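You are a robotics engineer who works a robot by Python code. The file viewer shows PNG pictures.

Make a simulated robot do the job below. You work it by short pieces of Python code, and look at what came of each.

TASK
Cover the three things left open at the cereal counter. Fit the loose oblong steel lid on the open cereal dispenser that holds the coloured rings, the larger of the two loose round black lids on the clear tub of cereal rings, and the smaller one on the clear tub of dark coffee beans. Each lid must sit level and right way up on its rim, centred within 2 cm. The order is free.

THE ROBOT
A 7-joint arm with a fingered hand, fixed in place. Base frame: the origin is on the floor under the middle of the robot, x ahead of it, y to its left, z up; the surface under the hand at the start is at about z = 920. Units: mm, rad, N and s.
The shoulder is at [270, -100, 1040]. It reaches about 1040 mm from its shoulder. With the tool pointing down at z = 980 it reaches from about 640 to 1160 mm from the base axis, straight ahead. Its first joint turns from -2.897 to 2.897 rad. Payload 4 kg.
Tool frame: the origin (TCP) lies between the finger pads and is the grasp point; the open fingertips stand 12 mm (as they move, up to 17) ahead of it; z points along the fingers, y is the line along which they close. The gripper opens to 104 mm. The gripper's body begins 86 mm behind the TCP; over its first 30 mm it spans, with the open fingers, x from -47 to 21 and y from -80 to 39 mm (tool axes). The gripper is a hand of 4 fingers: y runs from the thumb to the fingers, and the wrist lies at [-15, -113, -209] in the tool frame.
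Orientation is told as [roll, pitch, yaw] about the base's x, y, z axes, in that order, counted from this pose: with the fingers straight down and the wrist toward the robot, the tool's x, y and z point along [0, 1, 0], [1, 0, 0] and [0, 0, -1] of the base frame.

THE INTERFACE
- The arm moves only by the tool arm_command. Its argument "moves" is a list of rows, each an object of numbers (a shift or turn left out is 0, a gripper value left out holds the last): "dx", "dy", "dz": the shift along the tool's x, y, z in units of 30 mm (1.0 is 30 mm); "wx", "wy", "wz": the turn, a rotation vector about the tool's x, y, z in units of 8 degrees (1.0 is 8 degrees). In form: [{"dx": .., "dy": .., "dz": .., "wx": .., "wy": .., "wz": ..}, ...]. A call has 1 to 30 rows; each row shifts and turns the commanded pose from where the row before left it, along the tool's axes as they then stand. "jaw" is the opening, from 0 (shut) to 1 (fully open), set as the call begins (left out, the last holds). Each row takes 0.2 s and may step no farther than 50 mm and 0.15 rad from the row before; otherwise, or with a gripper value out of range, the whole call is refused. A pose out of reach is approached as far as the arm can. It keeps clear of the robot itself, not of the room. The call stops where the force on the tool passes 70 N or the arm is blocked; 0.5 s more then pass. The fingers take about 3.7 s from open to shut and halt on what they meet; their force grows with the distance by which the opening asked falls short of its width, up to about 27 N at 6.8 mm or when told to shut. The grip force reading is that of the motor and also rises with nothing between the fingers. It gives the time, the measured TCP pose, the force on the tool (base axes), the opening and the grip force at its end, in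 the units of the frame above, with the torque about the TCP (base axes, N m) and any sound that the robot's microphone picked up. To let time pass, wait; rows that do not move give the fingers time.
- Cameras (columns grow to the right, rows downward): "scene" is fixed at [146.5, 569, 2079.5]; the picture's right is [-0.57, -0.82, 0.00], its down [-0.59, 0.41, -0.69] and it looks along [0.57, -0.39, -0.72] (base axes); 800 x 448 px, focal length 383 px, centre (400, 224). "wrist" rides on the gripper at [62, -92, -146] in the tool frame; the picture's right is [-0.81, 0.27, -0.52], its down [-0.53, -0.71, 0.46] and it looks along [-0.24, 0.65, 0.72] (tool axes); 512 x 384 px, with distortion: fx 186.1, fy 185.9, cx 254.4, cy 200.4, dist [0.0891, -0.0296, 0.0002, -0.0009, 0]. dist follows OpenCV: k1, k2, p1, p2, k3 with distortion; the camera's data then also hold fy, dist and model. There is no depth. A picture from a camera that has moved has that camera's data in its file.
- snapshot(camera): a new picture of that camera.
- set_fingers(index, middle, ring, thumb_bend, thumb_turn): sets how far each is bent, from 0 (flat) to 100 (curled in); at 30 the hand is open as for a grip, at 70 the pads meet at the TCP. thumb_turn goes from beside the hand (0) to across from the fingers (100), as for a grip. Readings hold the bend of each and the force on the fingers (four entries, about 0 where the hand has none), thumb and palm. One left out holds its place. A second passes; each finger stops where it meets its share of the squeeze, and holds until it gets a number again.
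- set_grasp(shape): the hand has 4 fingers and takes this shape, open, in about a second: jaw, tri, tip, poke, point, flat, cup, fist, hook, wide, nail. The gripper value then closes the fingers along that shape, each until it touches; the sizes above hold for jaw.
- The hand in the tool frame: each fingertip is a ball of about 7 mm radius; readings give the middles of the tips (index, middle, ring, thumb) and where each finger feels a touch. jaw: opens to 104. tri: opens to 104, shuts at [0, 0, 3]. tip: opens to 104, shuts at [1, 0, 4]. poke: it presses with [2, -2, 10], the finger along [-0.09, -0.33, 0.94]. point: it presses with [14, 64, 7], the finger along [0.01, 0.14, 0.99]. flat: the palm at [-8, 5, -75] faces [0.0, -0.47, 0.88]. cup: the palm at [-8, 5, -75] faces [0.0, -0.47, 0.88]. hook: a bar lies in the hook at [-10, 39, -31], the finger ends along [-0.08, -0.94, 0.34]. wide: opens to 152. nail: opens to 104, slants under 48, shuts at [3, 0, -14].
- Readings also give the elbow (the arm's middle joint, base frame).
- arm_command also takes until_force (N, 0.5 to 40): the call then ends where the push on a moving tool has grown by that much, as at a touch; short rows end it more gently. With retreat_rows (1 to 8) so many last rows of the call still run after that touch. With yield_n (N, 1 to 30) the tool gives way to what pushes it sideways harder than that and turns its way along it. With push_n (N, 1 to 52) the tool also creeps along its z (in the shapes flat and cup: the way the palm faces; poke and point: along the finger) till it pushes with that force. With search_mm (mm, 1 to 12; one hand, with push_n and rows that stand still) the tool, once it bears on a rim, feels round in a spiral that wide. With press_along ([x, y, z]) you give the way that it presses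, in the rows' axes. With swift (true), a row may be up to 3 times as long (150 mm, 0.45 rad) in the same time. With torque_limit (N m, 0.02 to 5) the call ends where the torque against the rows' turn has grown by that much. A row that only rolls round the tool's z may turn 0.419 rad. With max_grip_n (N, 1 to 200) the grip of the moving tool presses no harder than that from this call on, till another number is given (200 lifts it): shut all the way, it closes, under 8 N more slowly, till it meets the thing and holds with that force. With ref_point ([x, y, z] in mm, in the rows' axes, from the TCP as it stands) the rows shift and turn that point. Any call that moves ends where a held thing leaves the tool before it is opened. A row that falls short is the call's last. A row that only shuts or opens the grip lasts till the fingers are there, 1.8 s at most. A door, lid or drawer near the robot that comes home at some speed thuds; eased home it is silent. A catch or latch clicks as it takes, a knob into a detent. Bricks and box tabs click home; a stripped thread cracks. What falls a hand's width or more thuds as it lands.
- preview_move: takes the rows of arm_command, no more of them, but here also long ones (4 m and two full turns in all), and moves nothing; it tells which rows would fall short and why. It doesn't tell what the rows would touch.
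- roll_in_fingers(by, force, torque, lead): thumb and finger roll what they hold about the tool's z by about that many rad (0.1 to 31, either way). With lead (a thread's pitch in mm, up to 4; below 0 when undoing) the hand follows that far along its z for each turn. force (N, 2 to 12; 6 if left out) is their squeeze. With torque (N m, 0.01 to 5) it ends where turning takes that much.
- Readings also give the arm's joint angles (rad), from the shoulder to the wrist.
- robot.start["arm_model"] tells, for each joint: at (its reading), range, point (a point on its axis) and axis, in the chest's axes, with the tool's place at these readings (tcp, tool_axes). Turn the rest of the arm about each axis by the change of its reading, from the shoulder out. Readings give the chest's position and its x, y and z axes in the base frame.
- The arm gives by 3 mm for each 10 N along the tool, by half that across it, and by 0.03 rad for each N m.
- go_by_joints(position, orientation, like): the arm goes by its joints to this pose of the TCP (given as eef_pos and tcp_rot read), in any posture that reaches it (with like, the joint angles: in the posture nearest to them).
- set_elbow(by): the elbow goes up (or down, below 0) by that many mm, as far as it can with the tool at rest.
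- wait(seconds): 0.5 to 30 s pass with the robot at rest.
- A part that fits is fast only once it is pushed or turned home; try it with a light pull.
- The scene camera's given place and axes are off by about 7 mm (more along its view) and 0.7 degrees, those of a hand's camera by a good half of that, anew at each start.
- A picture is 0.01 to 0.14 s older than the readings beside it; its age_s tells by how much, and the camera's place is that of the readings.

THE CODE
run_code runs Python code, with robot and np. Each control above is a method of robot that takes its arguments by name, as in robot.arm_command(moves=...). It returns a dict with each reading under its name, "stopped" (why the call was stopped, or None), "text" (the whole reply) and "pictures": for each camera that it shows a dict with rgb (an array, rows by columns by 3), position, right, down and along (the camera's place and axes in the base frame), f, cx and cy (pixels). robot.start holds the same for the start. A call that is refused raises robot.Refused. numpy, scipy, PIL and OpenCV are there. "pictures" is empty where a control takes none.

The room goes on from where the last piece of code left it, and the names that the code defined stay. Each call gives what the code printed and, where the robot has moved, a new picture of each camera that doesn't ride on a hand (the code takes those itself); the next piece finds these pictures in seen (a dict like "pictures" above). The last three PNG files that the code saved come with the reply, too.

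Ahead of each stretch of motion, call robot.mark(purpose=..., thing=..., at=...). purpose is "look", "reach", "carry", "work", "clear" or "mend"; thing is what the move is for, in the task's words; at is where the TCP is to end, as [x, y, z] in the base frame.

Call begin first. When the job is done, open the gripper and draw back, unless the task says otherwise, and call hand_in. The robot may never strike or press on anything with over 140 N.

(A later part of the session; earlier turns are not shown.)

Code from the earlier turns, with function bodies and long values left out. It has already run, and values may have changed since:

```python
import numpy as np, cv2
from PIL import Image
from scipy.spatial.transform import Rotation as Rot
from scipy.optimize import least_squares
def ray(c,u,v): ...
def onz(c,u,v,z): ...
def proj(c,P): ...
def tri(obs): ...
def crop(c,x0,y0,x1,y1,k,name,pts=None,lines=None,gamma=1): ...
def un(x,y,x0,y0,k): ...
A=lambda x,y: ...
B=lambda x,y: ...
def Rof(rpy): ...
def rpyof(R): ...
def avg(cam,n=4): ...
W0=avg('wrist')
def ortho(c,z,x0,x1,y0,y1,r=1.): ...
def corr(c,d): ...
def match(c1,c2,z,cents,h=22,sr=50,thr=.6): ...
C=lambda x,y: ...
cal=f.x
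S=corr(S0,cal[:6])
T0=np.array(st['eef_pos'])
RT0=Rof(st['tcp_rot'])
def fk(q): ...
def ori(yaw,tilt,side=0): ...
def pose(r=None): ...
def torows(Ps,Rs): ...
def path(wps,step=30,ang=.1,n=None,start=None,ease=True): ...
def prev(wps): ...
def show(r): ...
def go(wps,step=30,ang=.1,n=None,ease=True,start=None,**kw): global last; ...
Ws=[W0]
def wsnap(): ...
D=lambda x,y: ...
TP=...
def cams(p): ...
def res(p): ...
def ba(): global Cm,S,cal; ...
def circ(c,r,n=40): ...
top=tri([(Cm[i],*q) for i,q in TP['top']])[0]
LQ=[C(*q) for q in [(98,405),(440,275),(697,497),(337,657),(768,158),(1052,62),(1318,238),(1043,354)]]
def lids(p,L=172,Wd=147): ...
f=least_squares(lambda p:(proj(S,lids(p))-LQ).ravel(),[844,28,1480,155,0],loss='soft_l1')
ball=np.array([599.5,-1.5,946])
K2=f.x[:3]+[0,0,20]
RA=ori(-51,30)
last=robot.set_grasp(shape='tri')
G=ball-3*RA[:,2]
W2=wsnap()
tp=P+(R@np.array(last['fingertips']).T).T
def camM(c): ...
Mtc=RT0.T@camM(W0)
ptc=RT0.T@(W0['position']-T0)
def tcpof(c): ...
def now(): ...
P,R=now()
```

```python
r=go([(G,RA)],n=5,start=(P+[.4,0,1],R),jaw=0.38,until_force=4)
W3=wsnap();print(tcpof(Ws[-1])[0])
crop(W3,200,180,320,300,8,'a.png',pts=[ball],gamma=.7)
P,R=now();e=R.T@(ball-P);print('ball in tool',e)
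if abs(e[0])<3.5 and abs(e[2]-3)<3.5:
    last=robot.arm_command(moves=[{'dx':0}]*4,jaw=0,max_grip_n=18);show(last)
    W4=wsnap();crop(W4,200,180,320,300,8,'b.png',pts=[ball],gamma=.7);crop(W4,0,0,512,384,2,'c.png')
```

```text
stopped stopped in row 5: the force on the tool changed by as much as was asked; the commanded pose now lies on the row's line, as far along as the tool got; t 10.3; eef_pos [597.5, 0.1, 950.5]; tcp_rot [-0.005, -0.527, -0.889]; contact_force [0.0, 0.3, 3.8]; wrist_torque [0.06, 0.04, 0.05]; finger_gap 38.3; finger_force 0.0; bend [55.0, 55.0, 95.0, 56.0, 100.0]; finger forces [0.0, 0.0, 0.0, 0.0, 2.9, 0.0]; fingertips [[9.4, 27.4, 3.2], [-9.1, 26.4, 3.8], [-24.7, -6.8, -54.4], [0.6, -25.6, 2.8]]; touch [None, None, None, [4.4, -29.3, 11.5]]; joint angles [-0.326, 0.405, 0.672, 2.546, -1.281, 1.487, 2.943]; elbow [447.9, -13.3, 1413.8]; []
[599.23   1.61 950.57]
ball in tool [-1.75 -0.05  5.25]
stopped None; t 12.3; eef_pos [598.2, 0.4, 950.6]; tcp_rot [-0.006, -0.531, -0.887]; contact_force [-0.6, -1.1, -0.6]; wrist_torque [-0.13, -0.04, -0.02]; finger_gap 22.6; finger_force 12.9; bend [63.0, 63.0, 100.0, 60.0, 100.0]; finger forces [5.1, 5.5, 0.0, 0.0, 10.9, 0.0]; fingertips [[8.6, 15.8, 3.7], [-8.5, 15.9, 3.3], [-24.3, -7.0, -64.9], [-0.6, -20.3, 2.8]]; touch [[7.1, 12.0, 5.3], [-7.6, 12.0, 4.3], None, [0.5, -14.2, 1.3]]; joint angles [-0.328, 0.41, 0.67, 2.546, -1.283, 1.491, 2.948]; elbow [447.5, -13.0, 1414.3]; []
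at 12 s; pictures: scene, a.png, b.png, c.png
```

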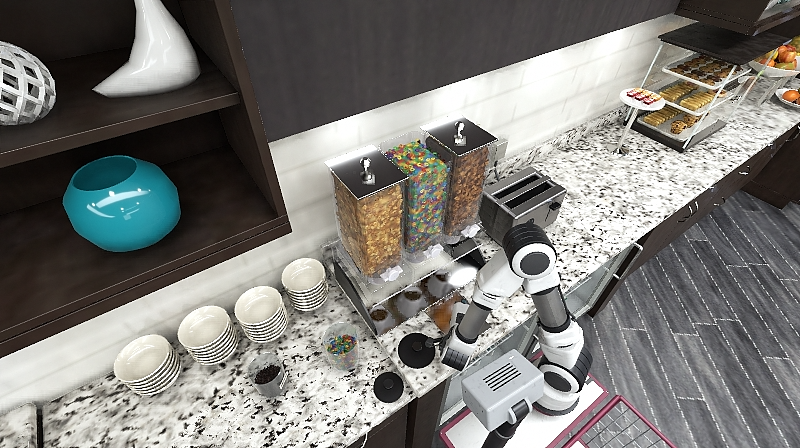

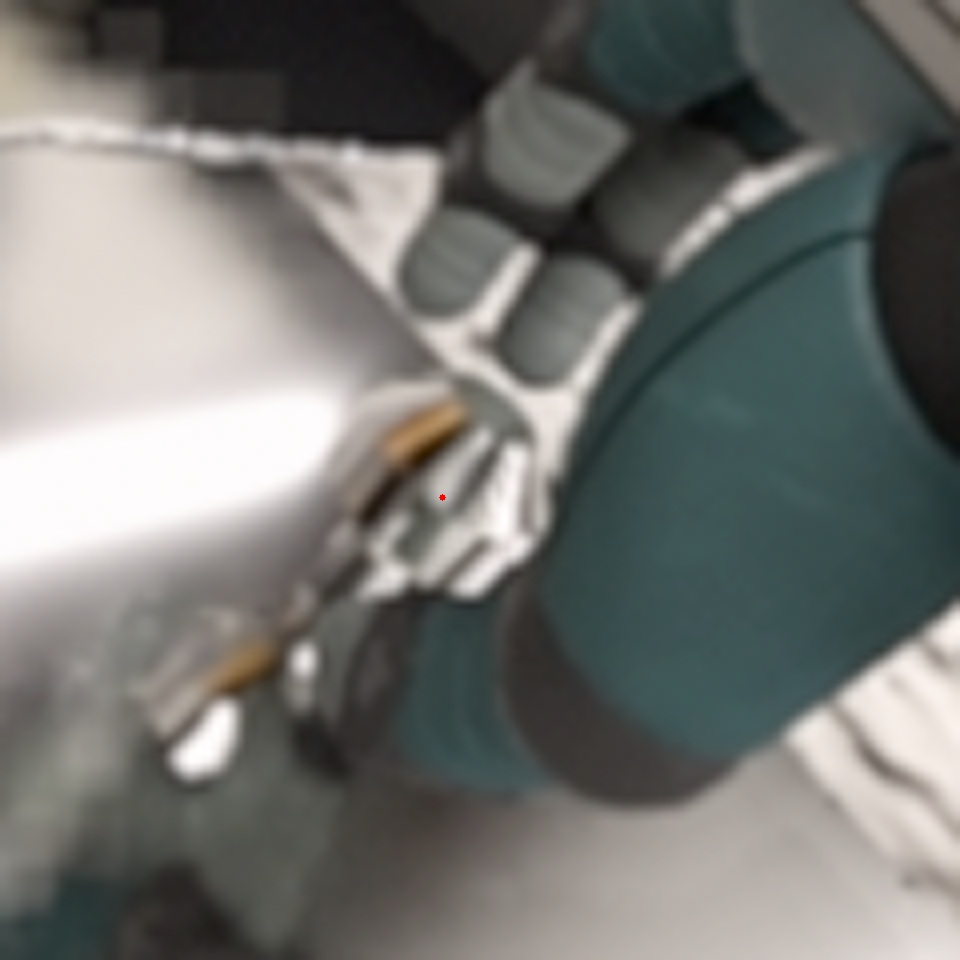

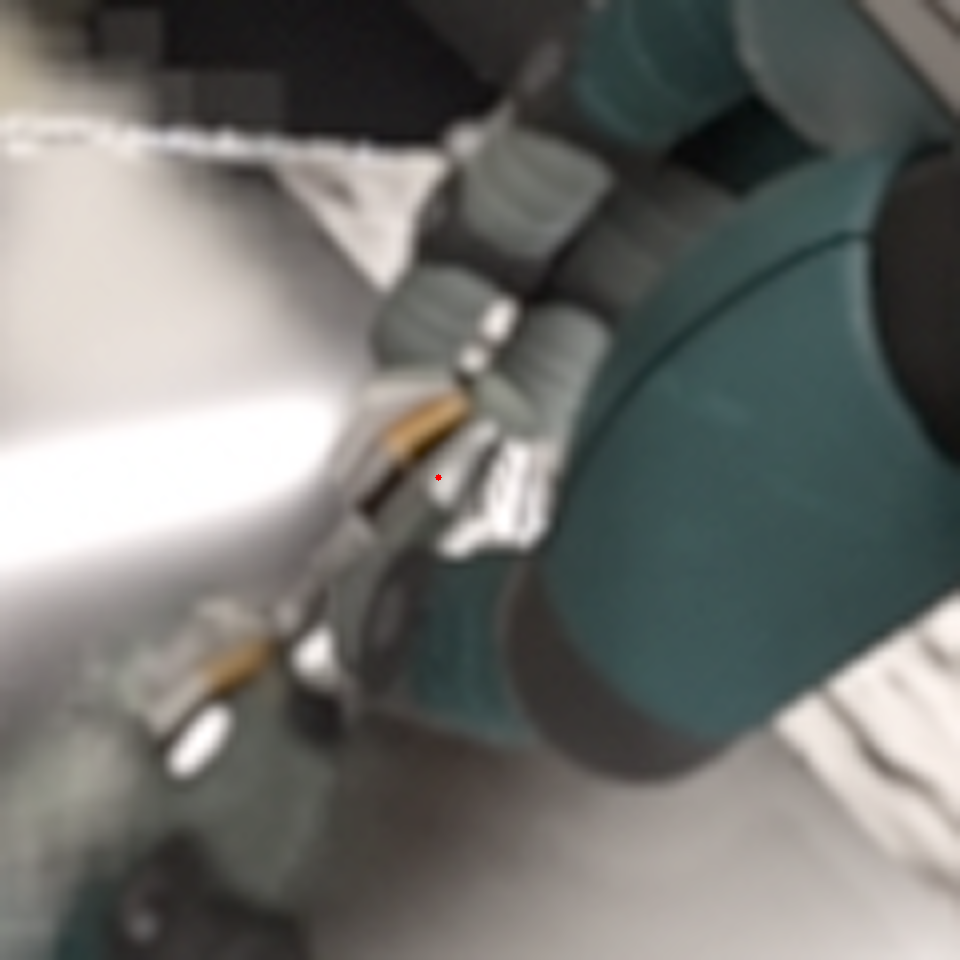

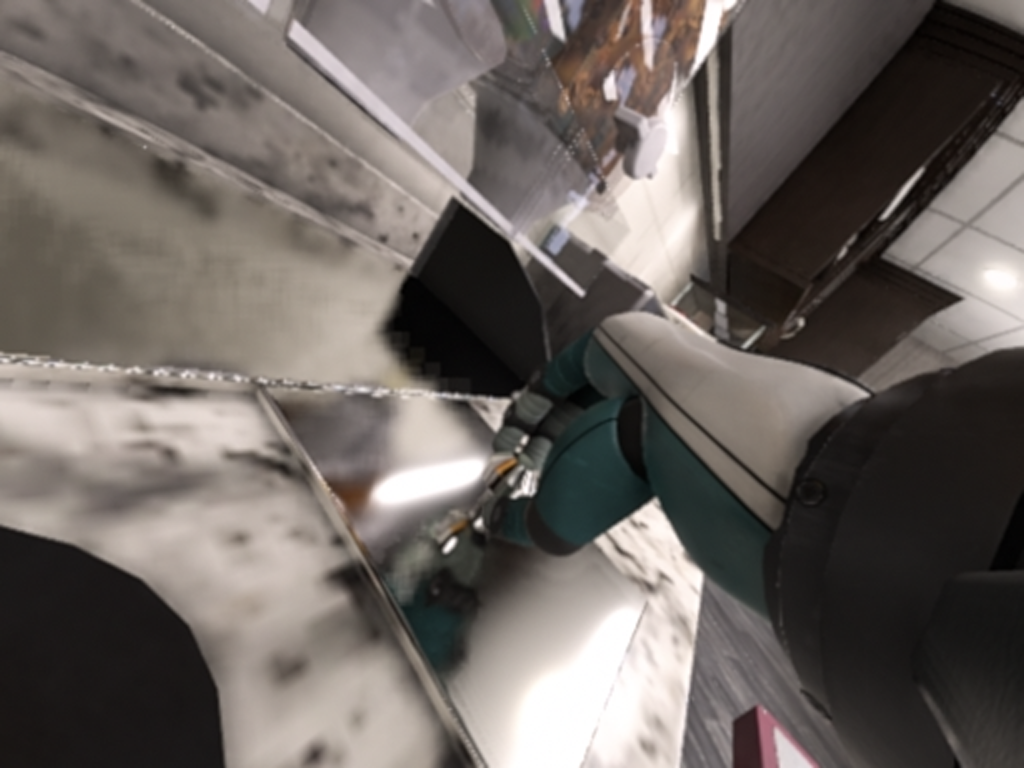

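```python
robot.mark(purpose='carry',thing='oblong steel lid',at=[838,32,1511])
Pg=np.array([598.4,.7,950.5]);Wg=Ws[-1]
r=go([(Pg+[-1,0,20],RA),(Pg+[-5,0,60],RA)],n=7,start=(Pg,RA))
W5=wsnap();crop(W5,0,0,512,384,2,'a.png')
Image.fromarray(cv2.resize((W5['rgb']//2+Wg['rgb']//2)[150:384,100:360],None,fx=4,fy=4,interpolation=cv2.INTER_CUBIC)).save('b.png')
```

```text
stopped None; t 14.0; eef_pos [593.5, 1.0, 1011.5]; tcp_rot [-0.006, -0.529, -0.888]; contact_force [0.0, -0.2, -2.0]; wrist_torque [-0.03, 0.02, 0.01]; finger_gap 20.7; finger_force 17.4; bend [64.0, 64.0, 100.0, 61.0, 100.0]; finger forces [7.4, 8.1, 0.0, 0.1, 14.9, 0.1]; fingertips [[7.8, 15.7, 2.3], [-10.2, 15.9, 3.7], [-24.7, -5.4, -65.0], [0.4, -17.7, 2.0]]; touch [[6.2, 12.0, 4.8], [-7.9, 11.9, 3.7], None, [1.0, -13.3, 0.5]]; joint angles [-0.283, 0.194, 0.705, 2.52, -1.192, 1.45, 2.719]; elbow [370.0, -44.1, 1449.5]; []
at 14 s; pictures: scene, a.png, b.png
```

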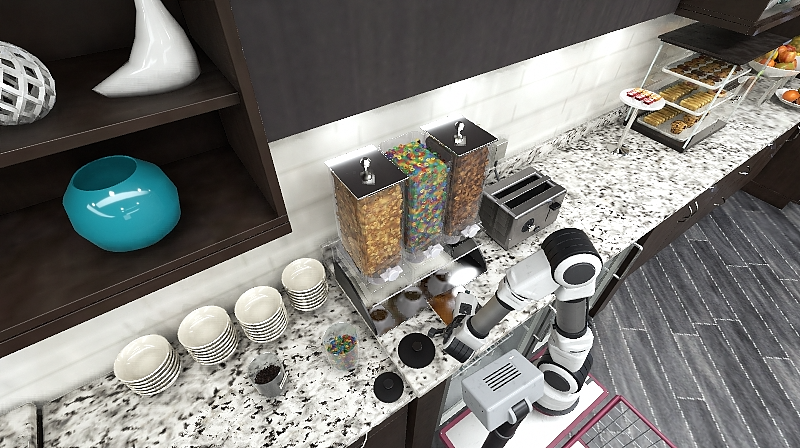

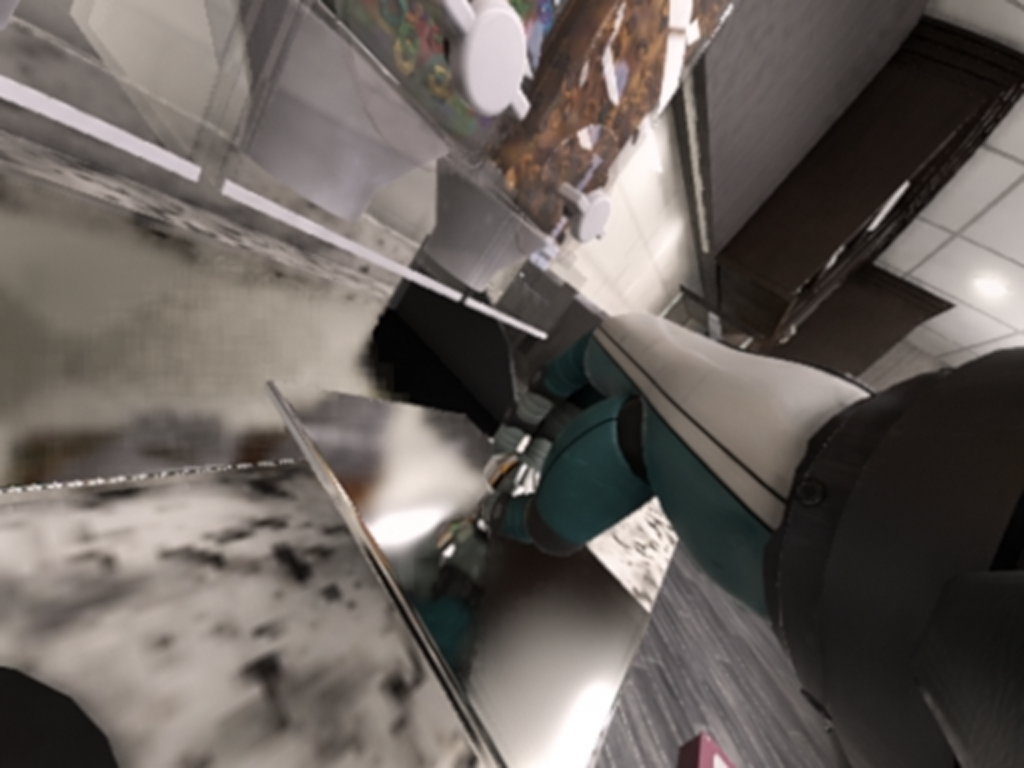

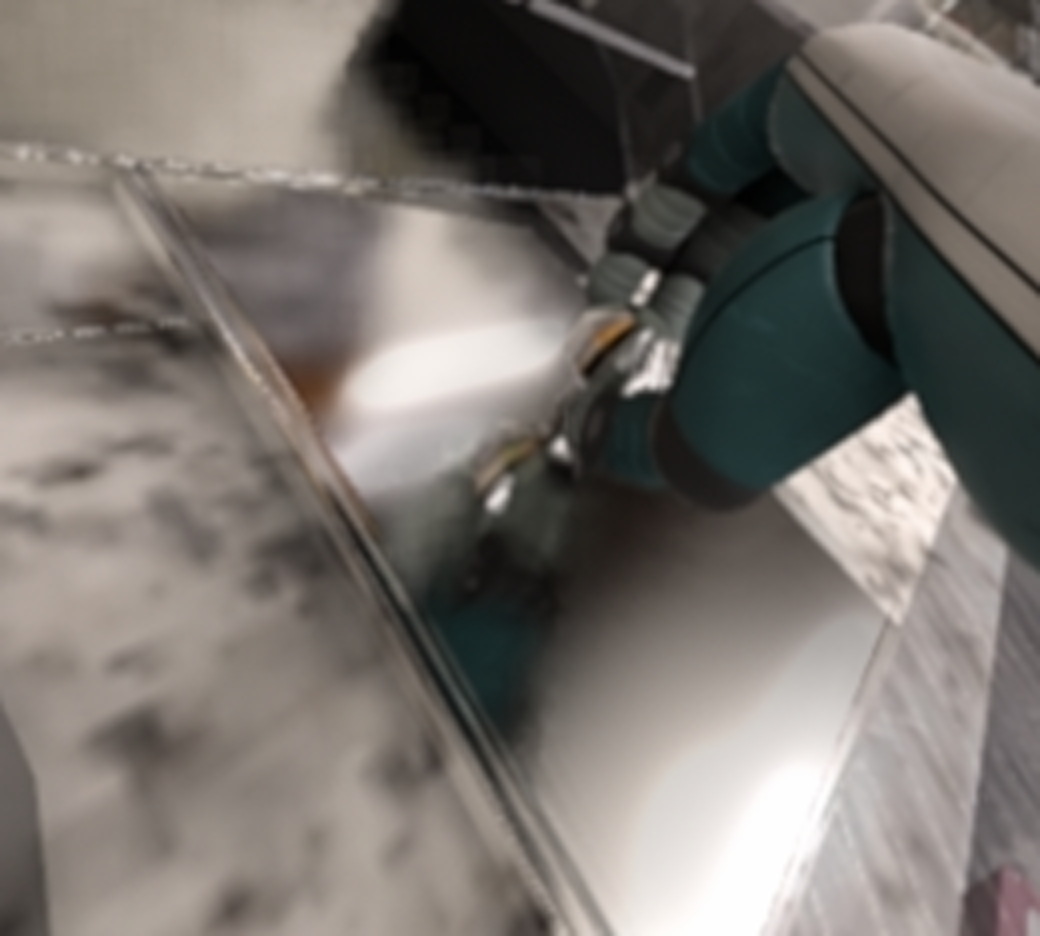

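```python
E=lambda x,y:un(x,y,0,0,2)
LC=np.array([[86,73.5,0],[86,-73.5,0],[-86,-73.5,0],[-86,73.5,0]])
def lidfit(c,pts,lines,x0):
    def r(p):
        R=Rot.from_rotvec(p[3:]).as_matrix();o=[]
        for X,q in pts: o+=list(proj(c,p[:3]+R@X)[0]-q)
        for (i,j),q in lines:
            a,b=p[:3]+R@LC[i]-c['position'],p[:3]+R@LC[j]-c['position'];n=np.cross(a,b);o.append(n@ray(c,*q)[1]/np.linalg.norm(n)*250)
        return o
    f=least_squares(r,np.r_[x0,0,0,0]);print(f.x[:3],np.degrees(f.x[3:]),f.fun);return f.x
def lidpts(p): return p[:3]+(Rot.from_rotvec(p[3:]).as_matrix()@LC[[0,1,2,3,0]].T).T
l4=lidfit(W4,[(LC[0],E(265,386)),(LC[1],E(468,401)),(LC[2],E(647,603)),([0,0,20],E(511,481))],[((0,3),E(490,760)),((2,3),E(578,760))],[599,-1,926])
l5=lidfit(W5,[(LC[0],E(272,381)),(LC[1],E(465,412)),(LC[2],E(651,612)),([0,0,20],E(512,479))],[((0,3),E(503,760)),((2,3),E(591,760))],[594,-1,986])
print(tcpof(Ws[4])[0],tcpof(Ws[5])[0])
crop(W4,110,170,350,384,5,'a.png',lines=[np.vstack([np.linspace(a,b,12) for a,b in zip(lidpts(l4)[:-1],lidpts(l4)[1:])])])
crop(W5,110,170,350,384,5,'b.png',lines=[np.vstack([np.linspace(a,b,12) for a,b in zip(lidpts(l5)[:-1],lidpts(l5)[1:])])])
cmd=(Pg+[-5,0,60],RA)
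wps=[([590,10,1200],RA),([600,22,1420],RA),([640,30,1545],RA)]
print(robot.preview_move(moves=torows(*path(wps,35,start=cmd)))['text'])
```

```text
[597.96   1.62 927.38] [ 1.2   0.44 -0.  ] [ 0.61 -0.33  0.63  1.33 -0.78 -1.37 -0.59 -0.53 -0.88  1.07]
[592.66   2.79 989.4 ] [ 4.99  2.79 -1.97] [-0.49 -0.43  1.56  1.06 -0.58 -0.76 -0.16  0.42  0.    0.24]
[597.48   0.75 948.74] [ 593.78    0.14 1009.61]
every row is in reach
fingertips at the last pose, as now bent (base frame): [[655.0, 24.0, 1551.0], [641.0, 13.0, 1550.0], [596.0, 45.0, 1599.0], [630.0, 43.0, 1535.0]]
at 14 s; pictures: scene, a.png, b.png
```

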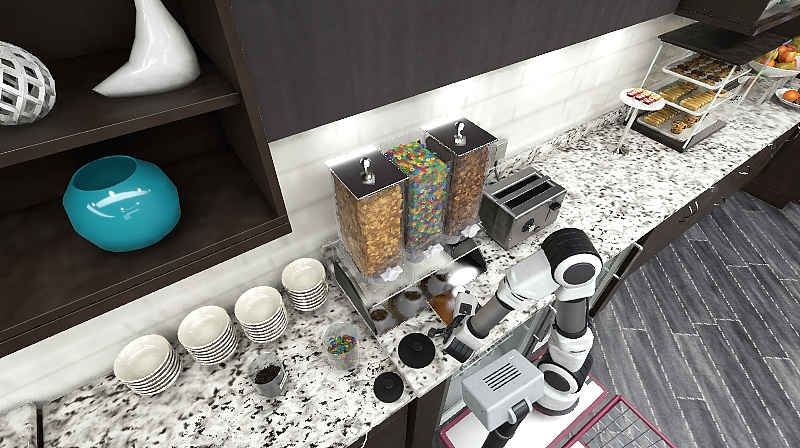

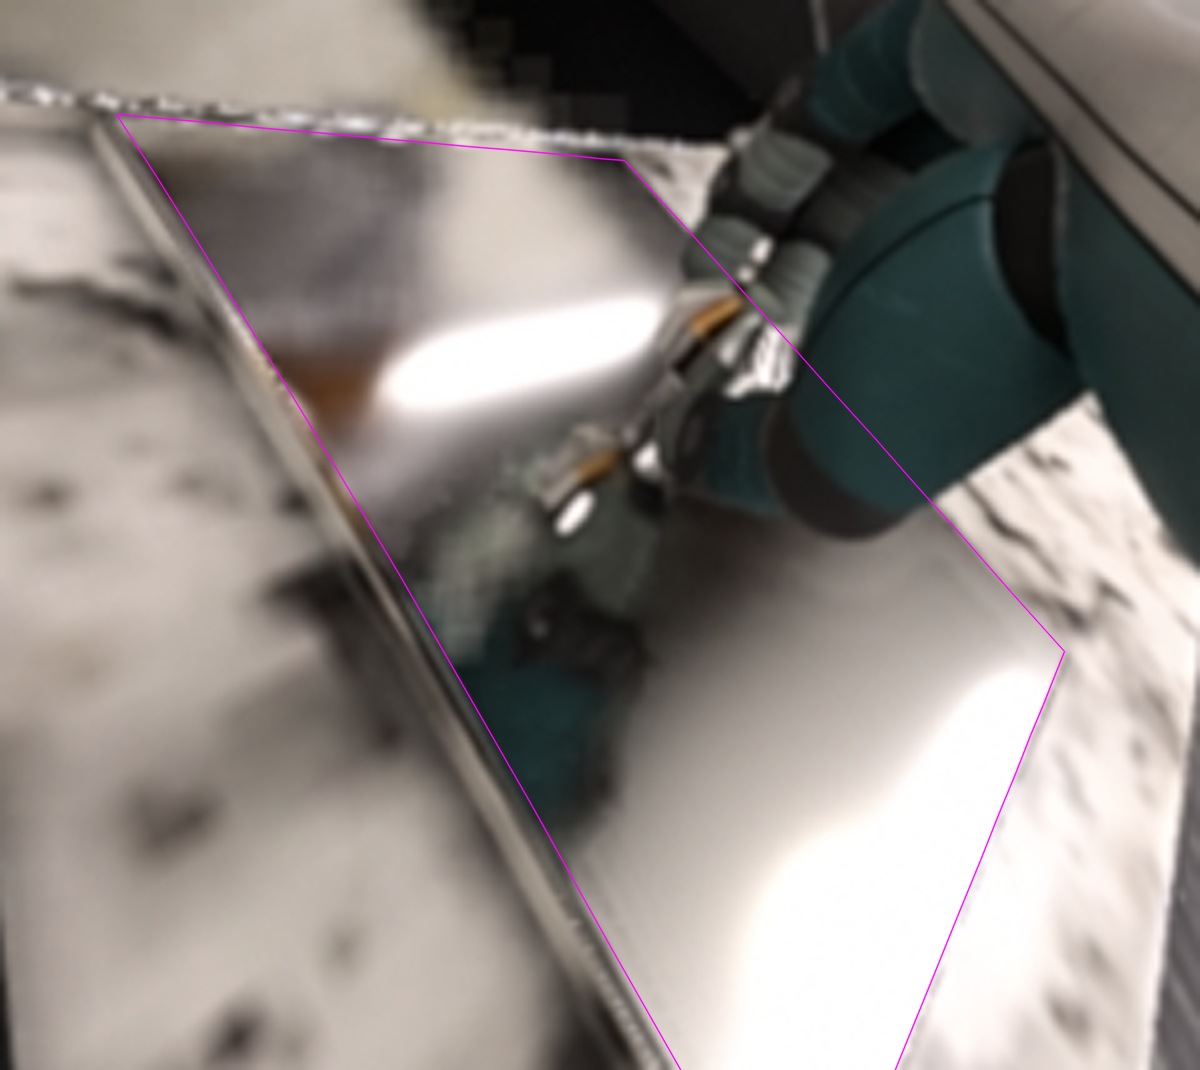

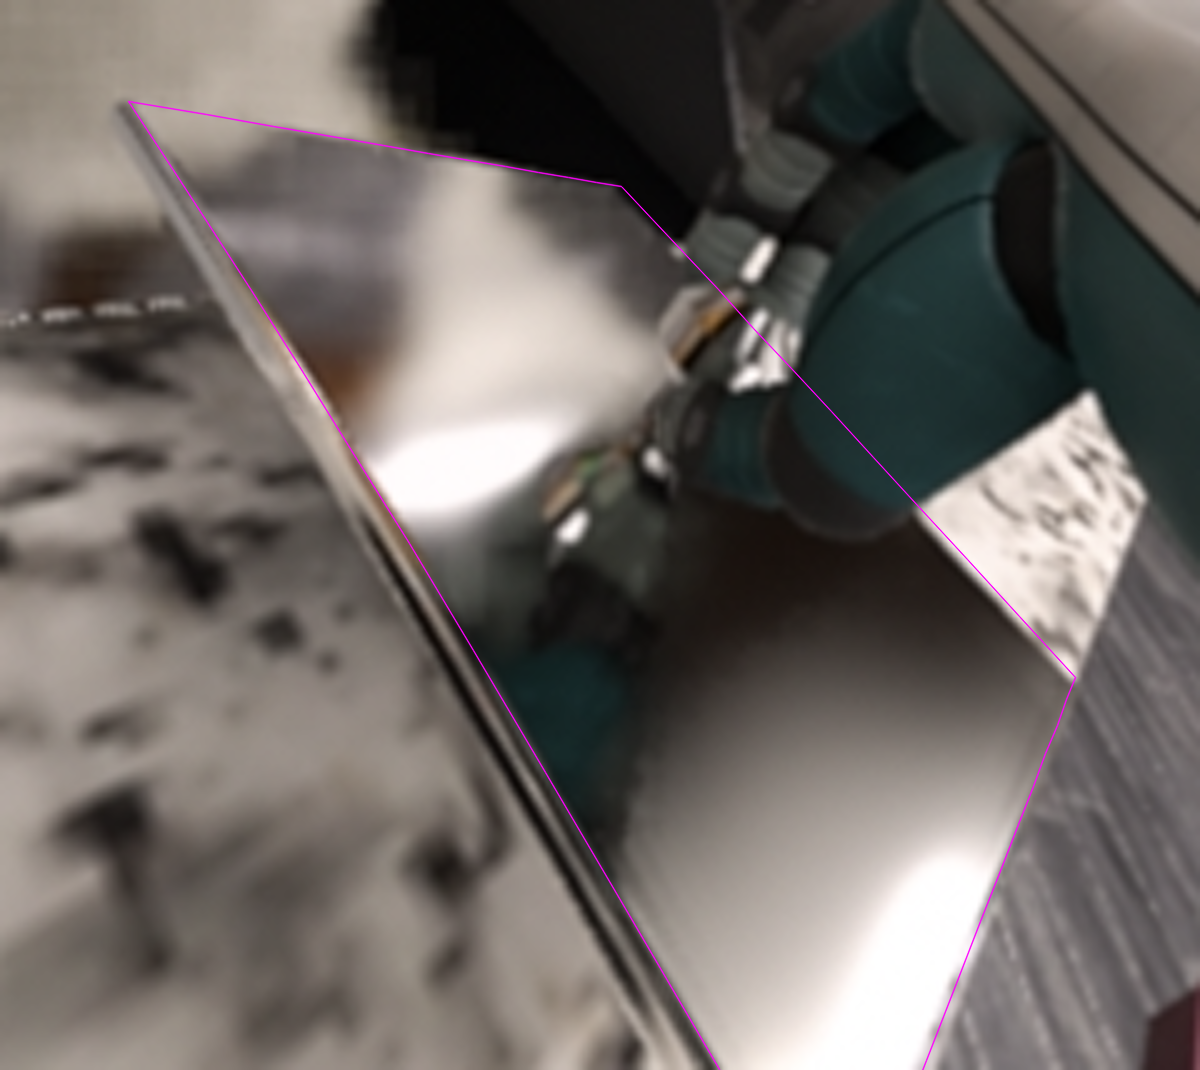

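```python
RB=Rot.from_rotvec(-np.radians([4.2,2.5,-2.0])).as_matrix()@RA
wps=[([590,10,1200],RB),([600,22,1420],RB),([640,30,1548],RB)]
pv=robot.preview_move(moves=torows(*path(wps,35,start=cmd)))['text'];print(pv)
if pv.startswith('every'):
    r=go(wps,35,start=cmd);cmd=(np.array(wps[-1][0],float),RB)
    W6=wsnap();S6=corr(avg('scene'),cal[:6]);DL=f.x.copy()
    crop(W6,0,0,512,384,3,'a.png',pts=lids(DL));crop(S6,310,90,580,300,5,'b.png')
```

```text
every row is in reach
fingertips at the last pose, as now bent (base frame): [[655.0, 25.0, 1555.0], [641.0, 13.0, 1555.0], [593.0, 47.0, 1599.0], [631.0, 42.0, 1537.0]]
stopped None; t 18.0; eef_pos [639.7, 31.4, 1548.3]; tcp_rot [-0.016, -0.609, -0.848]; contact_force [0.4, -0.2, -1.8]; wrist_torque [-0.03, 0.02, 0.0]; finger_gap 19.8; finger_force 17.8; bend [64.0, 64.0, 100.0, 61.0, 100.0]; finger forces [7.2, 10.1, 0.0, 0.0, 15.6, 0.1]; fingertips [[9.5, 16.7, 3.8], [-8.5, 16.0, 3.3], [-24.5, -4.0, -65.2], [0.4, -17.7, 2.0]]; touch [[6.5, 11.7, 4.4], [-6.3, 12.7, 4.0], None, [0.6, -13.0, 1.2]]; joint angles [-0.202, -0.024, 0.688, 1.164, -1.333, 1.864, 1.196]; elbow [284.2, -72.6, 1463.1]; []
at 18 s; pictures: scene, a.png, b.png
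```

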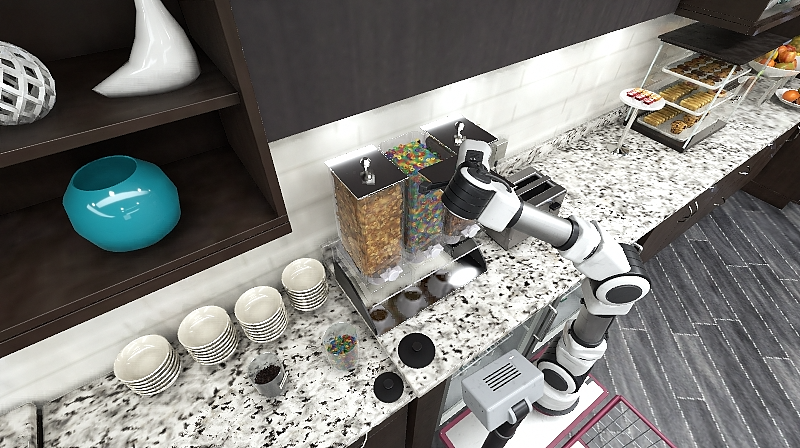

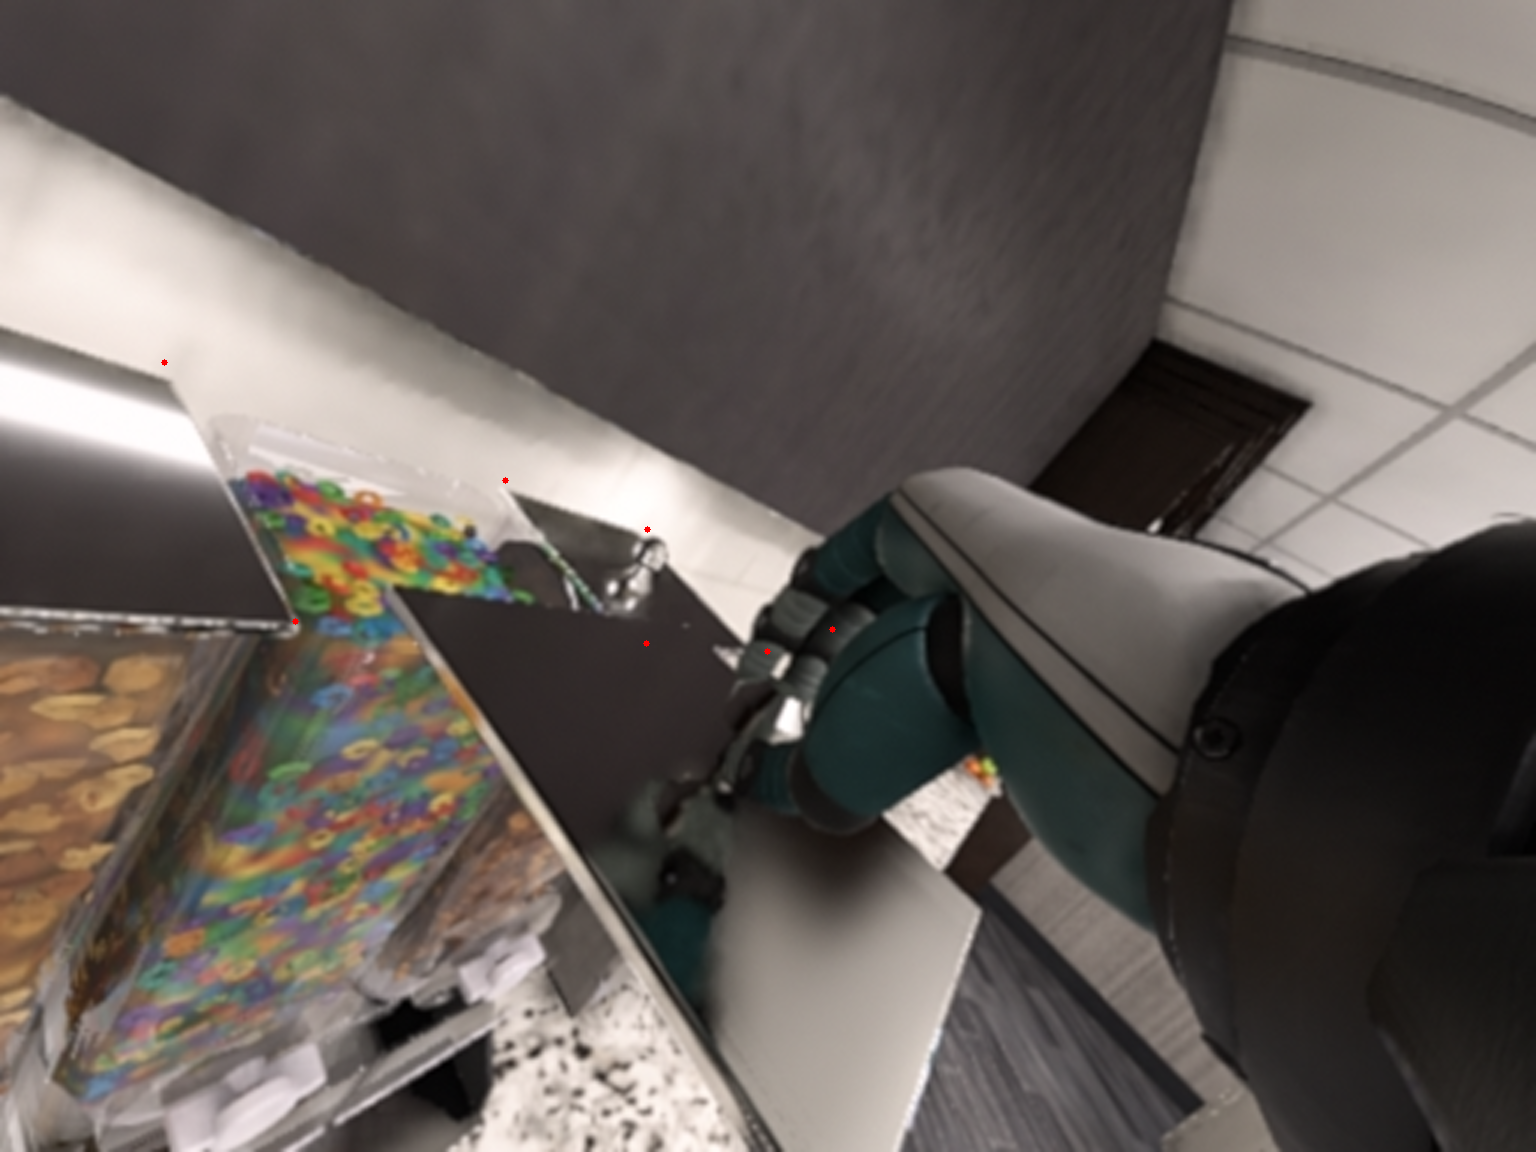

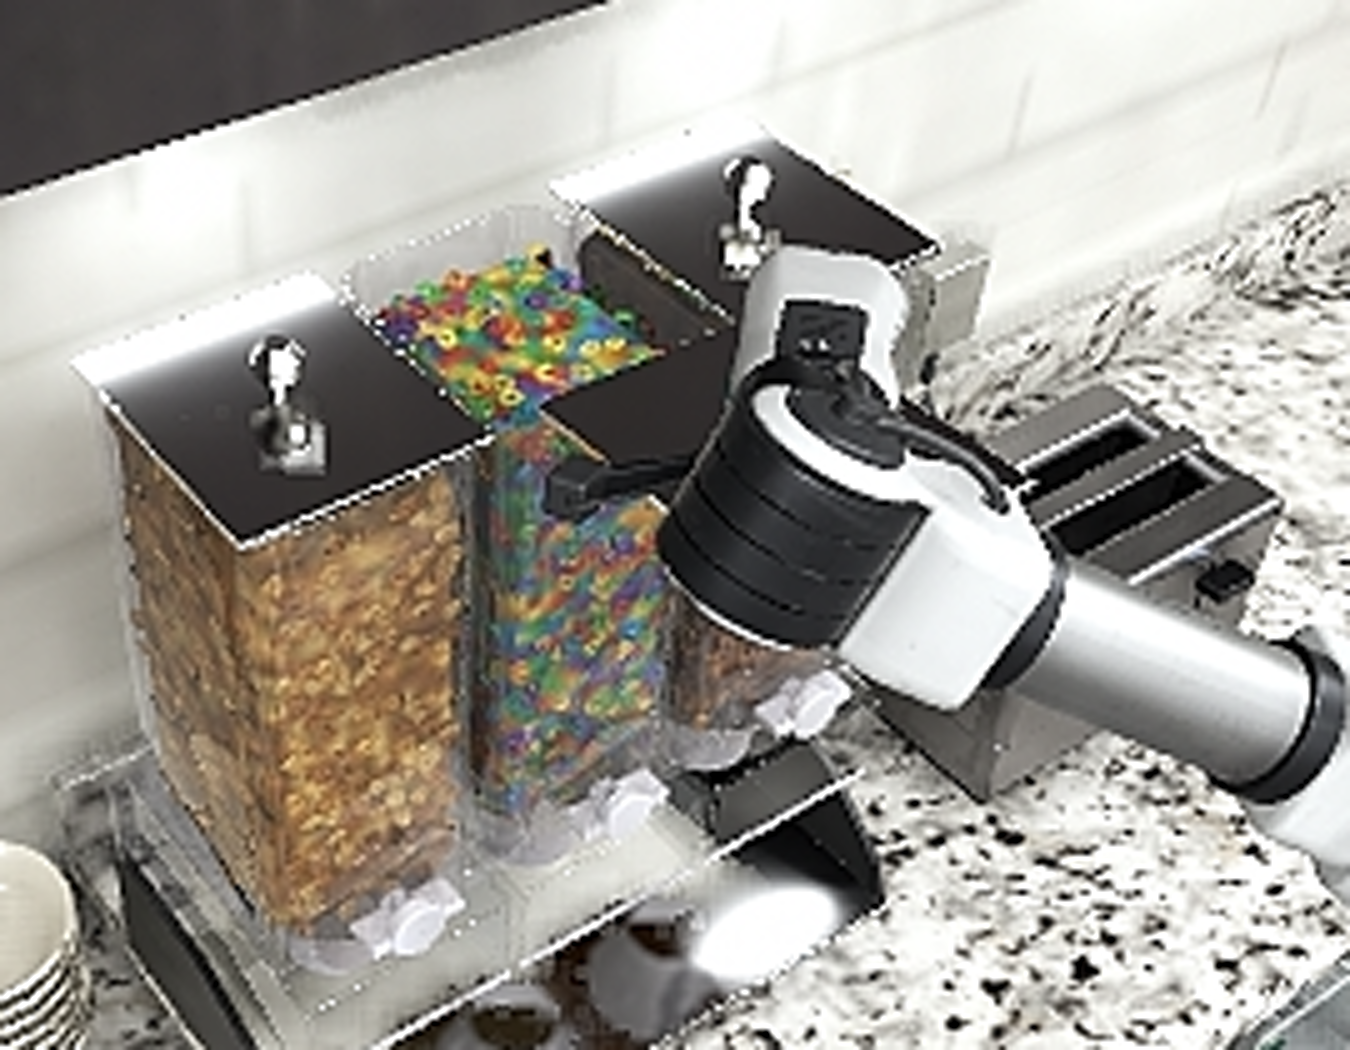

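```python
TP['L1']=[('s',LQ[1]),(6,D(170,379))]
TP['L2']=[('s',LQ[2]),(6,D(297,622))]
TP['R0']=[('s',LQ[4]),(6,D(503,487))]
TP['Rk']=[('s',C(1050,148)),(6,D(651,553))]
TP['held']=[('s',un(540,405,310,90,5)),(6,D(395,585))]
TP['tapm'].append((6,D(268,1108)));TP['tapr'].append((6,D(514,972)))
Ws_all=Ws
ba();W6=Cm[6]
n1=np.cross(ray(S,268,142)[1],ray(S,675,12)[1])
for q in [D(10,100),D(300,258),D(600,420)]:
    o,d=ray(W6,*q);print('panel edge',o+d*(n1@(S['position']-o))/(n1@d))
l6=lidfit(W6,[(LC[0],D(395,585)),(LC[2],D(981,910)),([0,0,20],E(512,479))],[((0,3),D(775,1145)),((2,3),D(901,1145)),((0,1),D(560,607))],[640,30,1526])
def rr(p):
    L=lids(p);o=list((proj(S,L)-LQ).ravel())
    o+=list((proj(W6,L[[1,2,4]])-[D(170,379),D(297,622),D(503,487)]).ravel())
    for (i,j),q in [((0,1),D(0,327)),((2,3),D(0,606))]:
        n=np.cross(L[i]-W6['position'],L[j]-W6['position']);o.append(n@ray(W6,*q)[1]/np.linalg.norm(n)*250)
    return o
f=least_squares(rr,DL,loss='soft_l1');DL=f.x;print(DL,np.degrees(DL[4]),f.fun)
def dense(L): return np.vstack([np.linspace(a,b,12) for a,b in zip(L[:-1],L[1:])])
tgt=np.r_[DL[:3],0,0,DL[4]]
crop(W6,0,80,340,384,4,'a.png',pts=lids(DL),lines=[dense(lidpts(l6)),dense(lidpts(tgt)-[0,0,6])],gamma=.75)
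crop(S,310,105,510,215,7,'b.png',pts=lids(DL),lines=[lidpts(tgt)-[0,0,6]])
print(tcpof(Ws[6])[0])
```

```text
[ 0.95  0.68 -0.35] [-1.07 -0.67 -0.39] [-0.61 -0.35 -0.09] [  1.34  -6.45  -8.1  919.8  910.  ] rms 0.7789680701601337
c1 [685.63  73.12 927.  ] [2.7, 0.7, 2.2]
c2 [683.07 -74.66 926.58] [2.5, 1.4, 1.2]
c3 [510.56 -73.24 927.89] [3.3, 2.3, 2.3]
top [598.05  -0.8  961.2 ] [0.2, 0.2]
ball [597.03  -0.09 947.06] [0.9, 0.9, 0.8]
tapm [ 728.5    13.92 1158.32] [2.2, 1.5, 1.9]
tapr [ 728.76 -145.98 1155.59] [1.5, 0.9, 1.8]
shelf [ 732.48 -216.59 1046.72] [4.9, 3.7, 2.8]
tray [ 693.94 -233.76  921.42] [1.0, 0.8, 0.4]
L1 [ 939.6   102.92 1476.51] [0.6, 0.6]
L2 [ 758.    107.11 1483.63] [0.7, 0.7]
R0 [ 938.76  -62.44 1475.73] [0.8, 0.8]
Rk [ 862.1  -149.37 1490.46] [1.3, 1.3]
held [ 712.76  116.44 1532.6 ] [0.3, 0.3]
panel edge [1002.1   161.19 1544.09]
panel edge [1007.9    57.35 1540.18]
panel edge [1008.27 -164.13 1539.36]
[ 636.88   35.93 1528.1 ] [1.58 2.59 0.07] [ 0.26 -0.34  0.2  -0.37 -0.65  0.49 -0.06  0.19 -0.08]
[ 849.13   21.47 1478.15  156.67   -0.  ] -0.08398092198019588 [ 1.64 -0.6   0.19  0.59 -0.63  0.59  0.63 -0.91  0.92 -0.13 -2.11 -0.18 -0.76 -0.12 -0.3  -0.16  0.15 -0.18 -0.47  0.51  0.69 -0.22  0.64  0.31]
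[ 640.12   32.09 1546.52]
at 18 s; pictures: a.png, b.png
```

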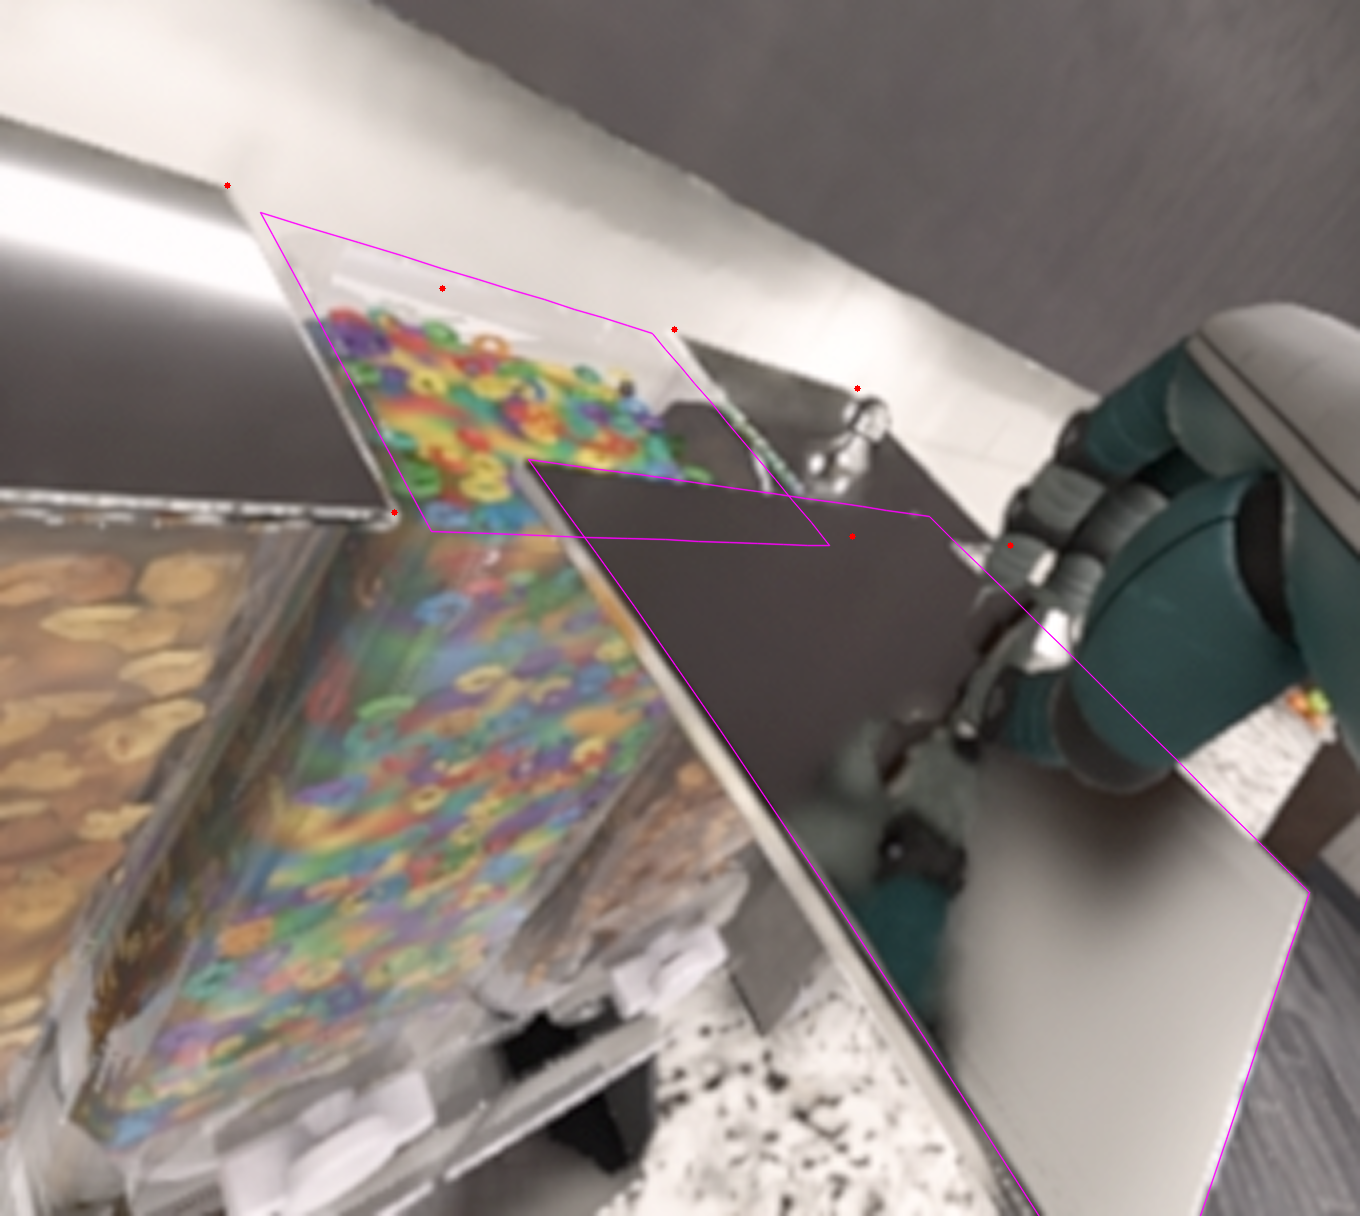

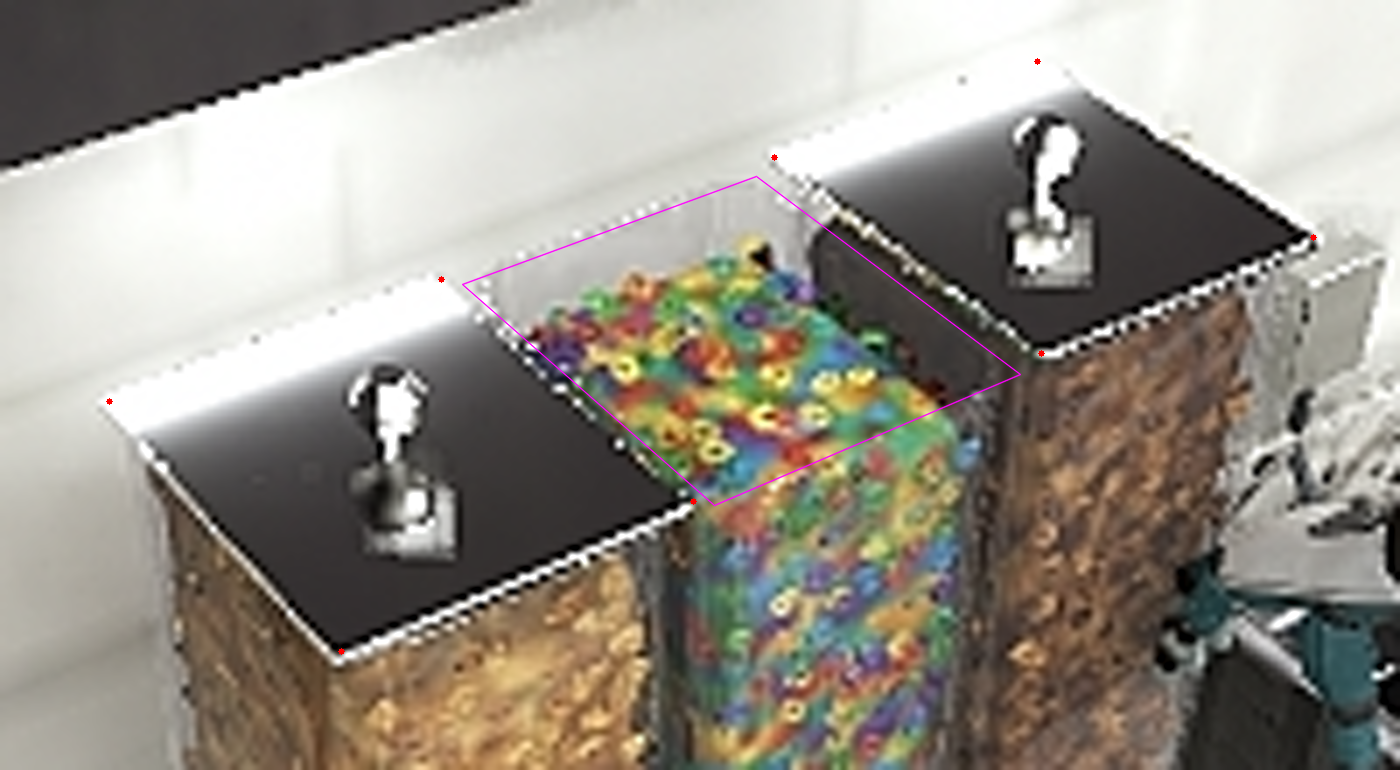

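```python
RC=Rot.from_rotvec(-np.radians([1.2,2.0,0])).as_matrix()@RB
wps=[([760,25,1538],RC),([848,21,1518],RC)]
pv=robot.preview_move(moves=torows(*path(wps+[([853,18,1497],RC)],28,start=cmd)))['text'];print(pv)
if pv.startswith('every'):
    robot.mark(purpose='carry',thing='oblong steel lid',at=[849,20,1500])
    r=go(wps,28,start=cmd);cmd=(np.array(wps[-1][0],float),RC)
    W7=wsnap();S7=corr(avg('scene'),cal[:6])
    crop(W7,0,60,380,384,4,'a.png',pts=lids(DL),gamma=.75);crop(S7,310,90,510,215,7,'b.png')
```

```text
every row is in reach
fingertips at the last pose, as now bent (base frame): [[868.0, 13.0, 1505.0], [855.0, 2.0, 1506.0], [805.0, 34.0, 1548.0], [844.0, 29.0, 1486.0]]
stopped None; t 20.9; eef_pos [847.2, 22.8, 1520.2]; tcp_rot [-0.007, -0.65, -0.856]; contact_force [-0.3, 0.5, -1.6]; wrist_torque [0.0, -0.01, -0.01]; finger_gap 19.8; finger_force 18.0; bend [64.0, 64.0, 100.0, 61.0, 100.0]; finger forces [7.1, 10.0, 0.0, 0.0, 15.4, 0.0]; fingertips [[9.5, 16.7, 3.8], [-8.5, 16.0, 3.3], [-24.5, -4.0, -65.2], [0.4, -17.7, 2.0]]; touch [[7.2, 12.1, 4.6], [-6.1, 11.6, 5.0], None, [0.6, -13.2, 1.7]]; joint angles [-0.264, 0.38, 0.6, 0.791, -1.566, 1.703, 1.134]; elbow [446.9, -27.9, 1421.9]; []
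at 21 s; pictures: scene, a.png, b.png
```

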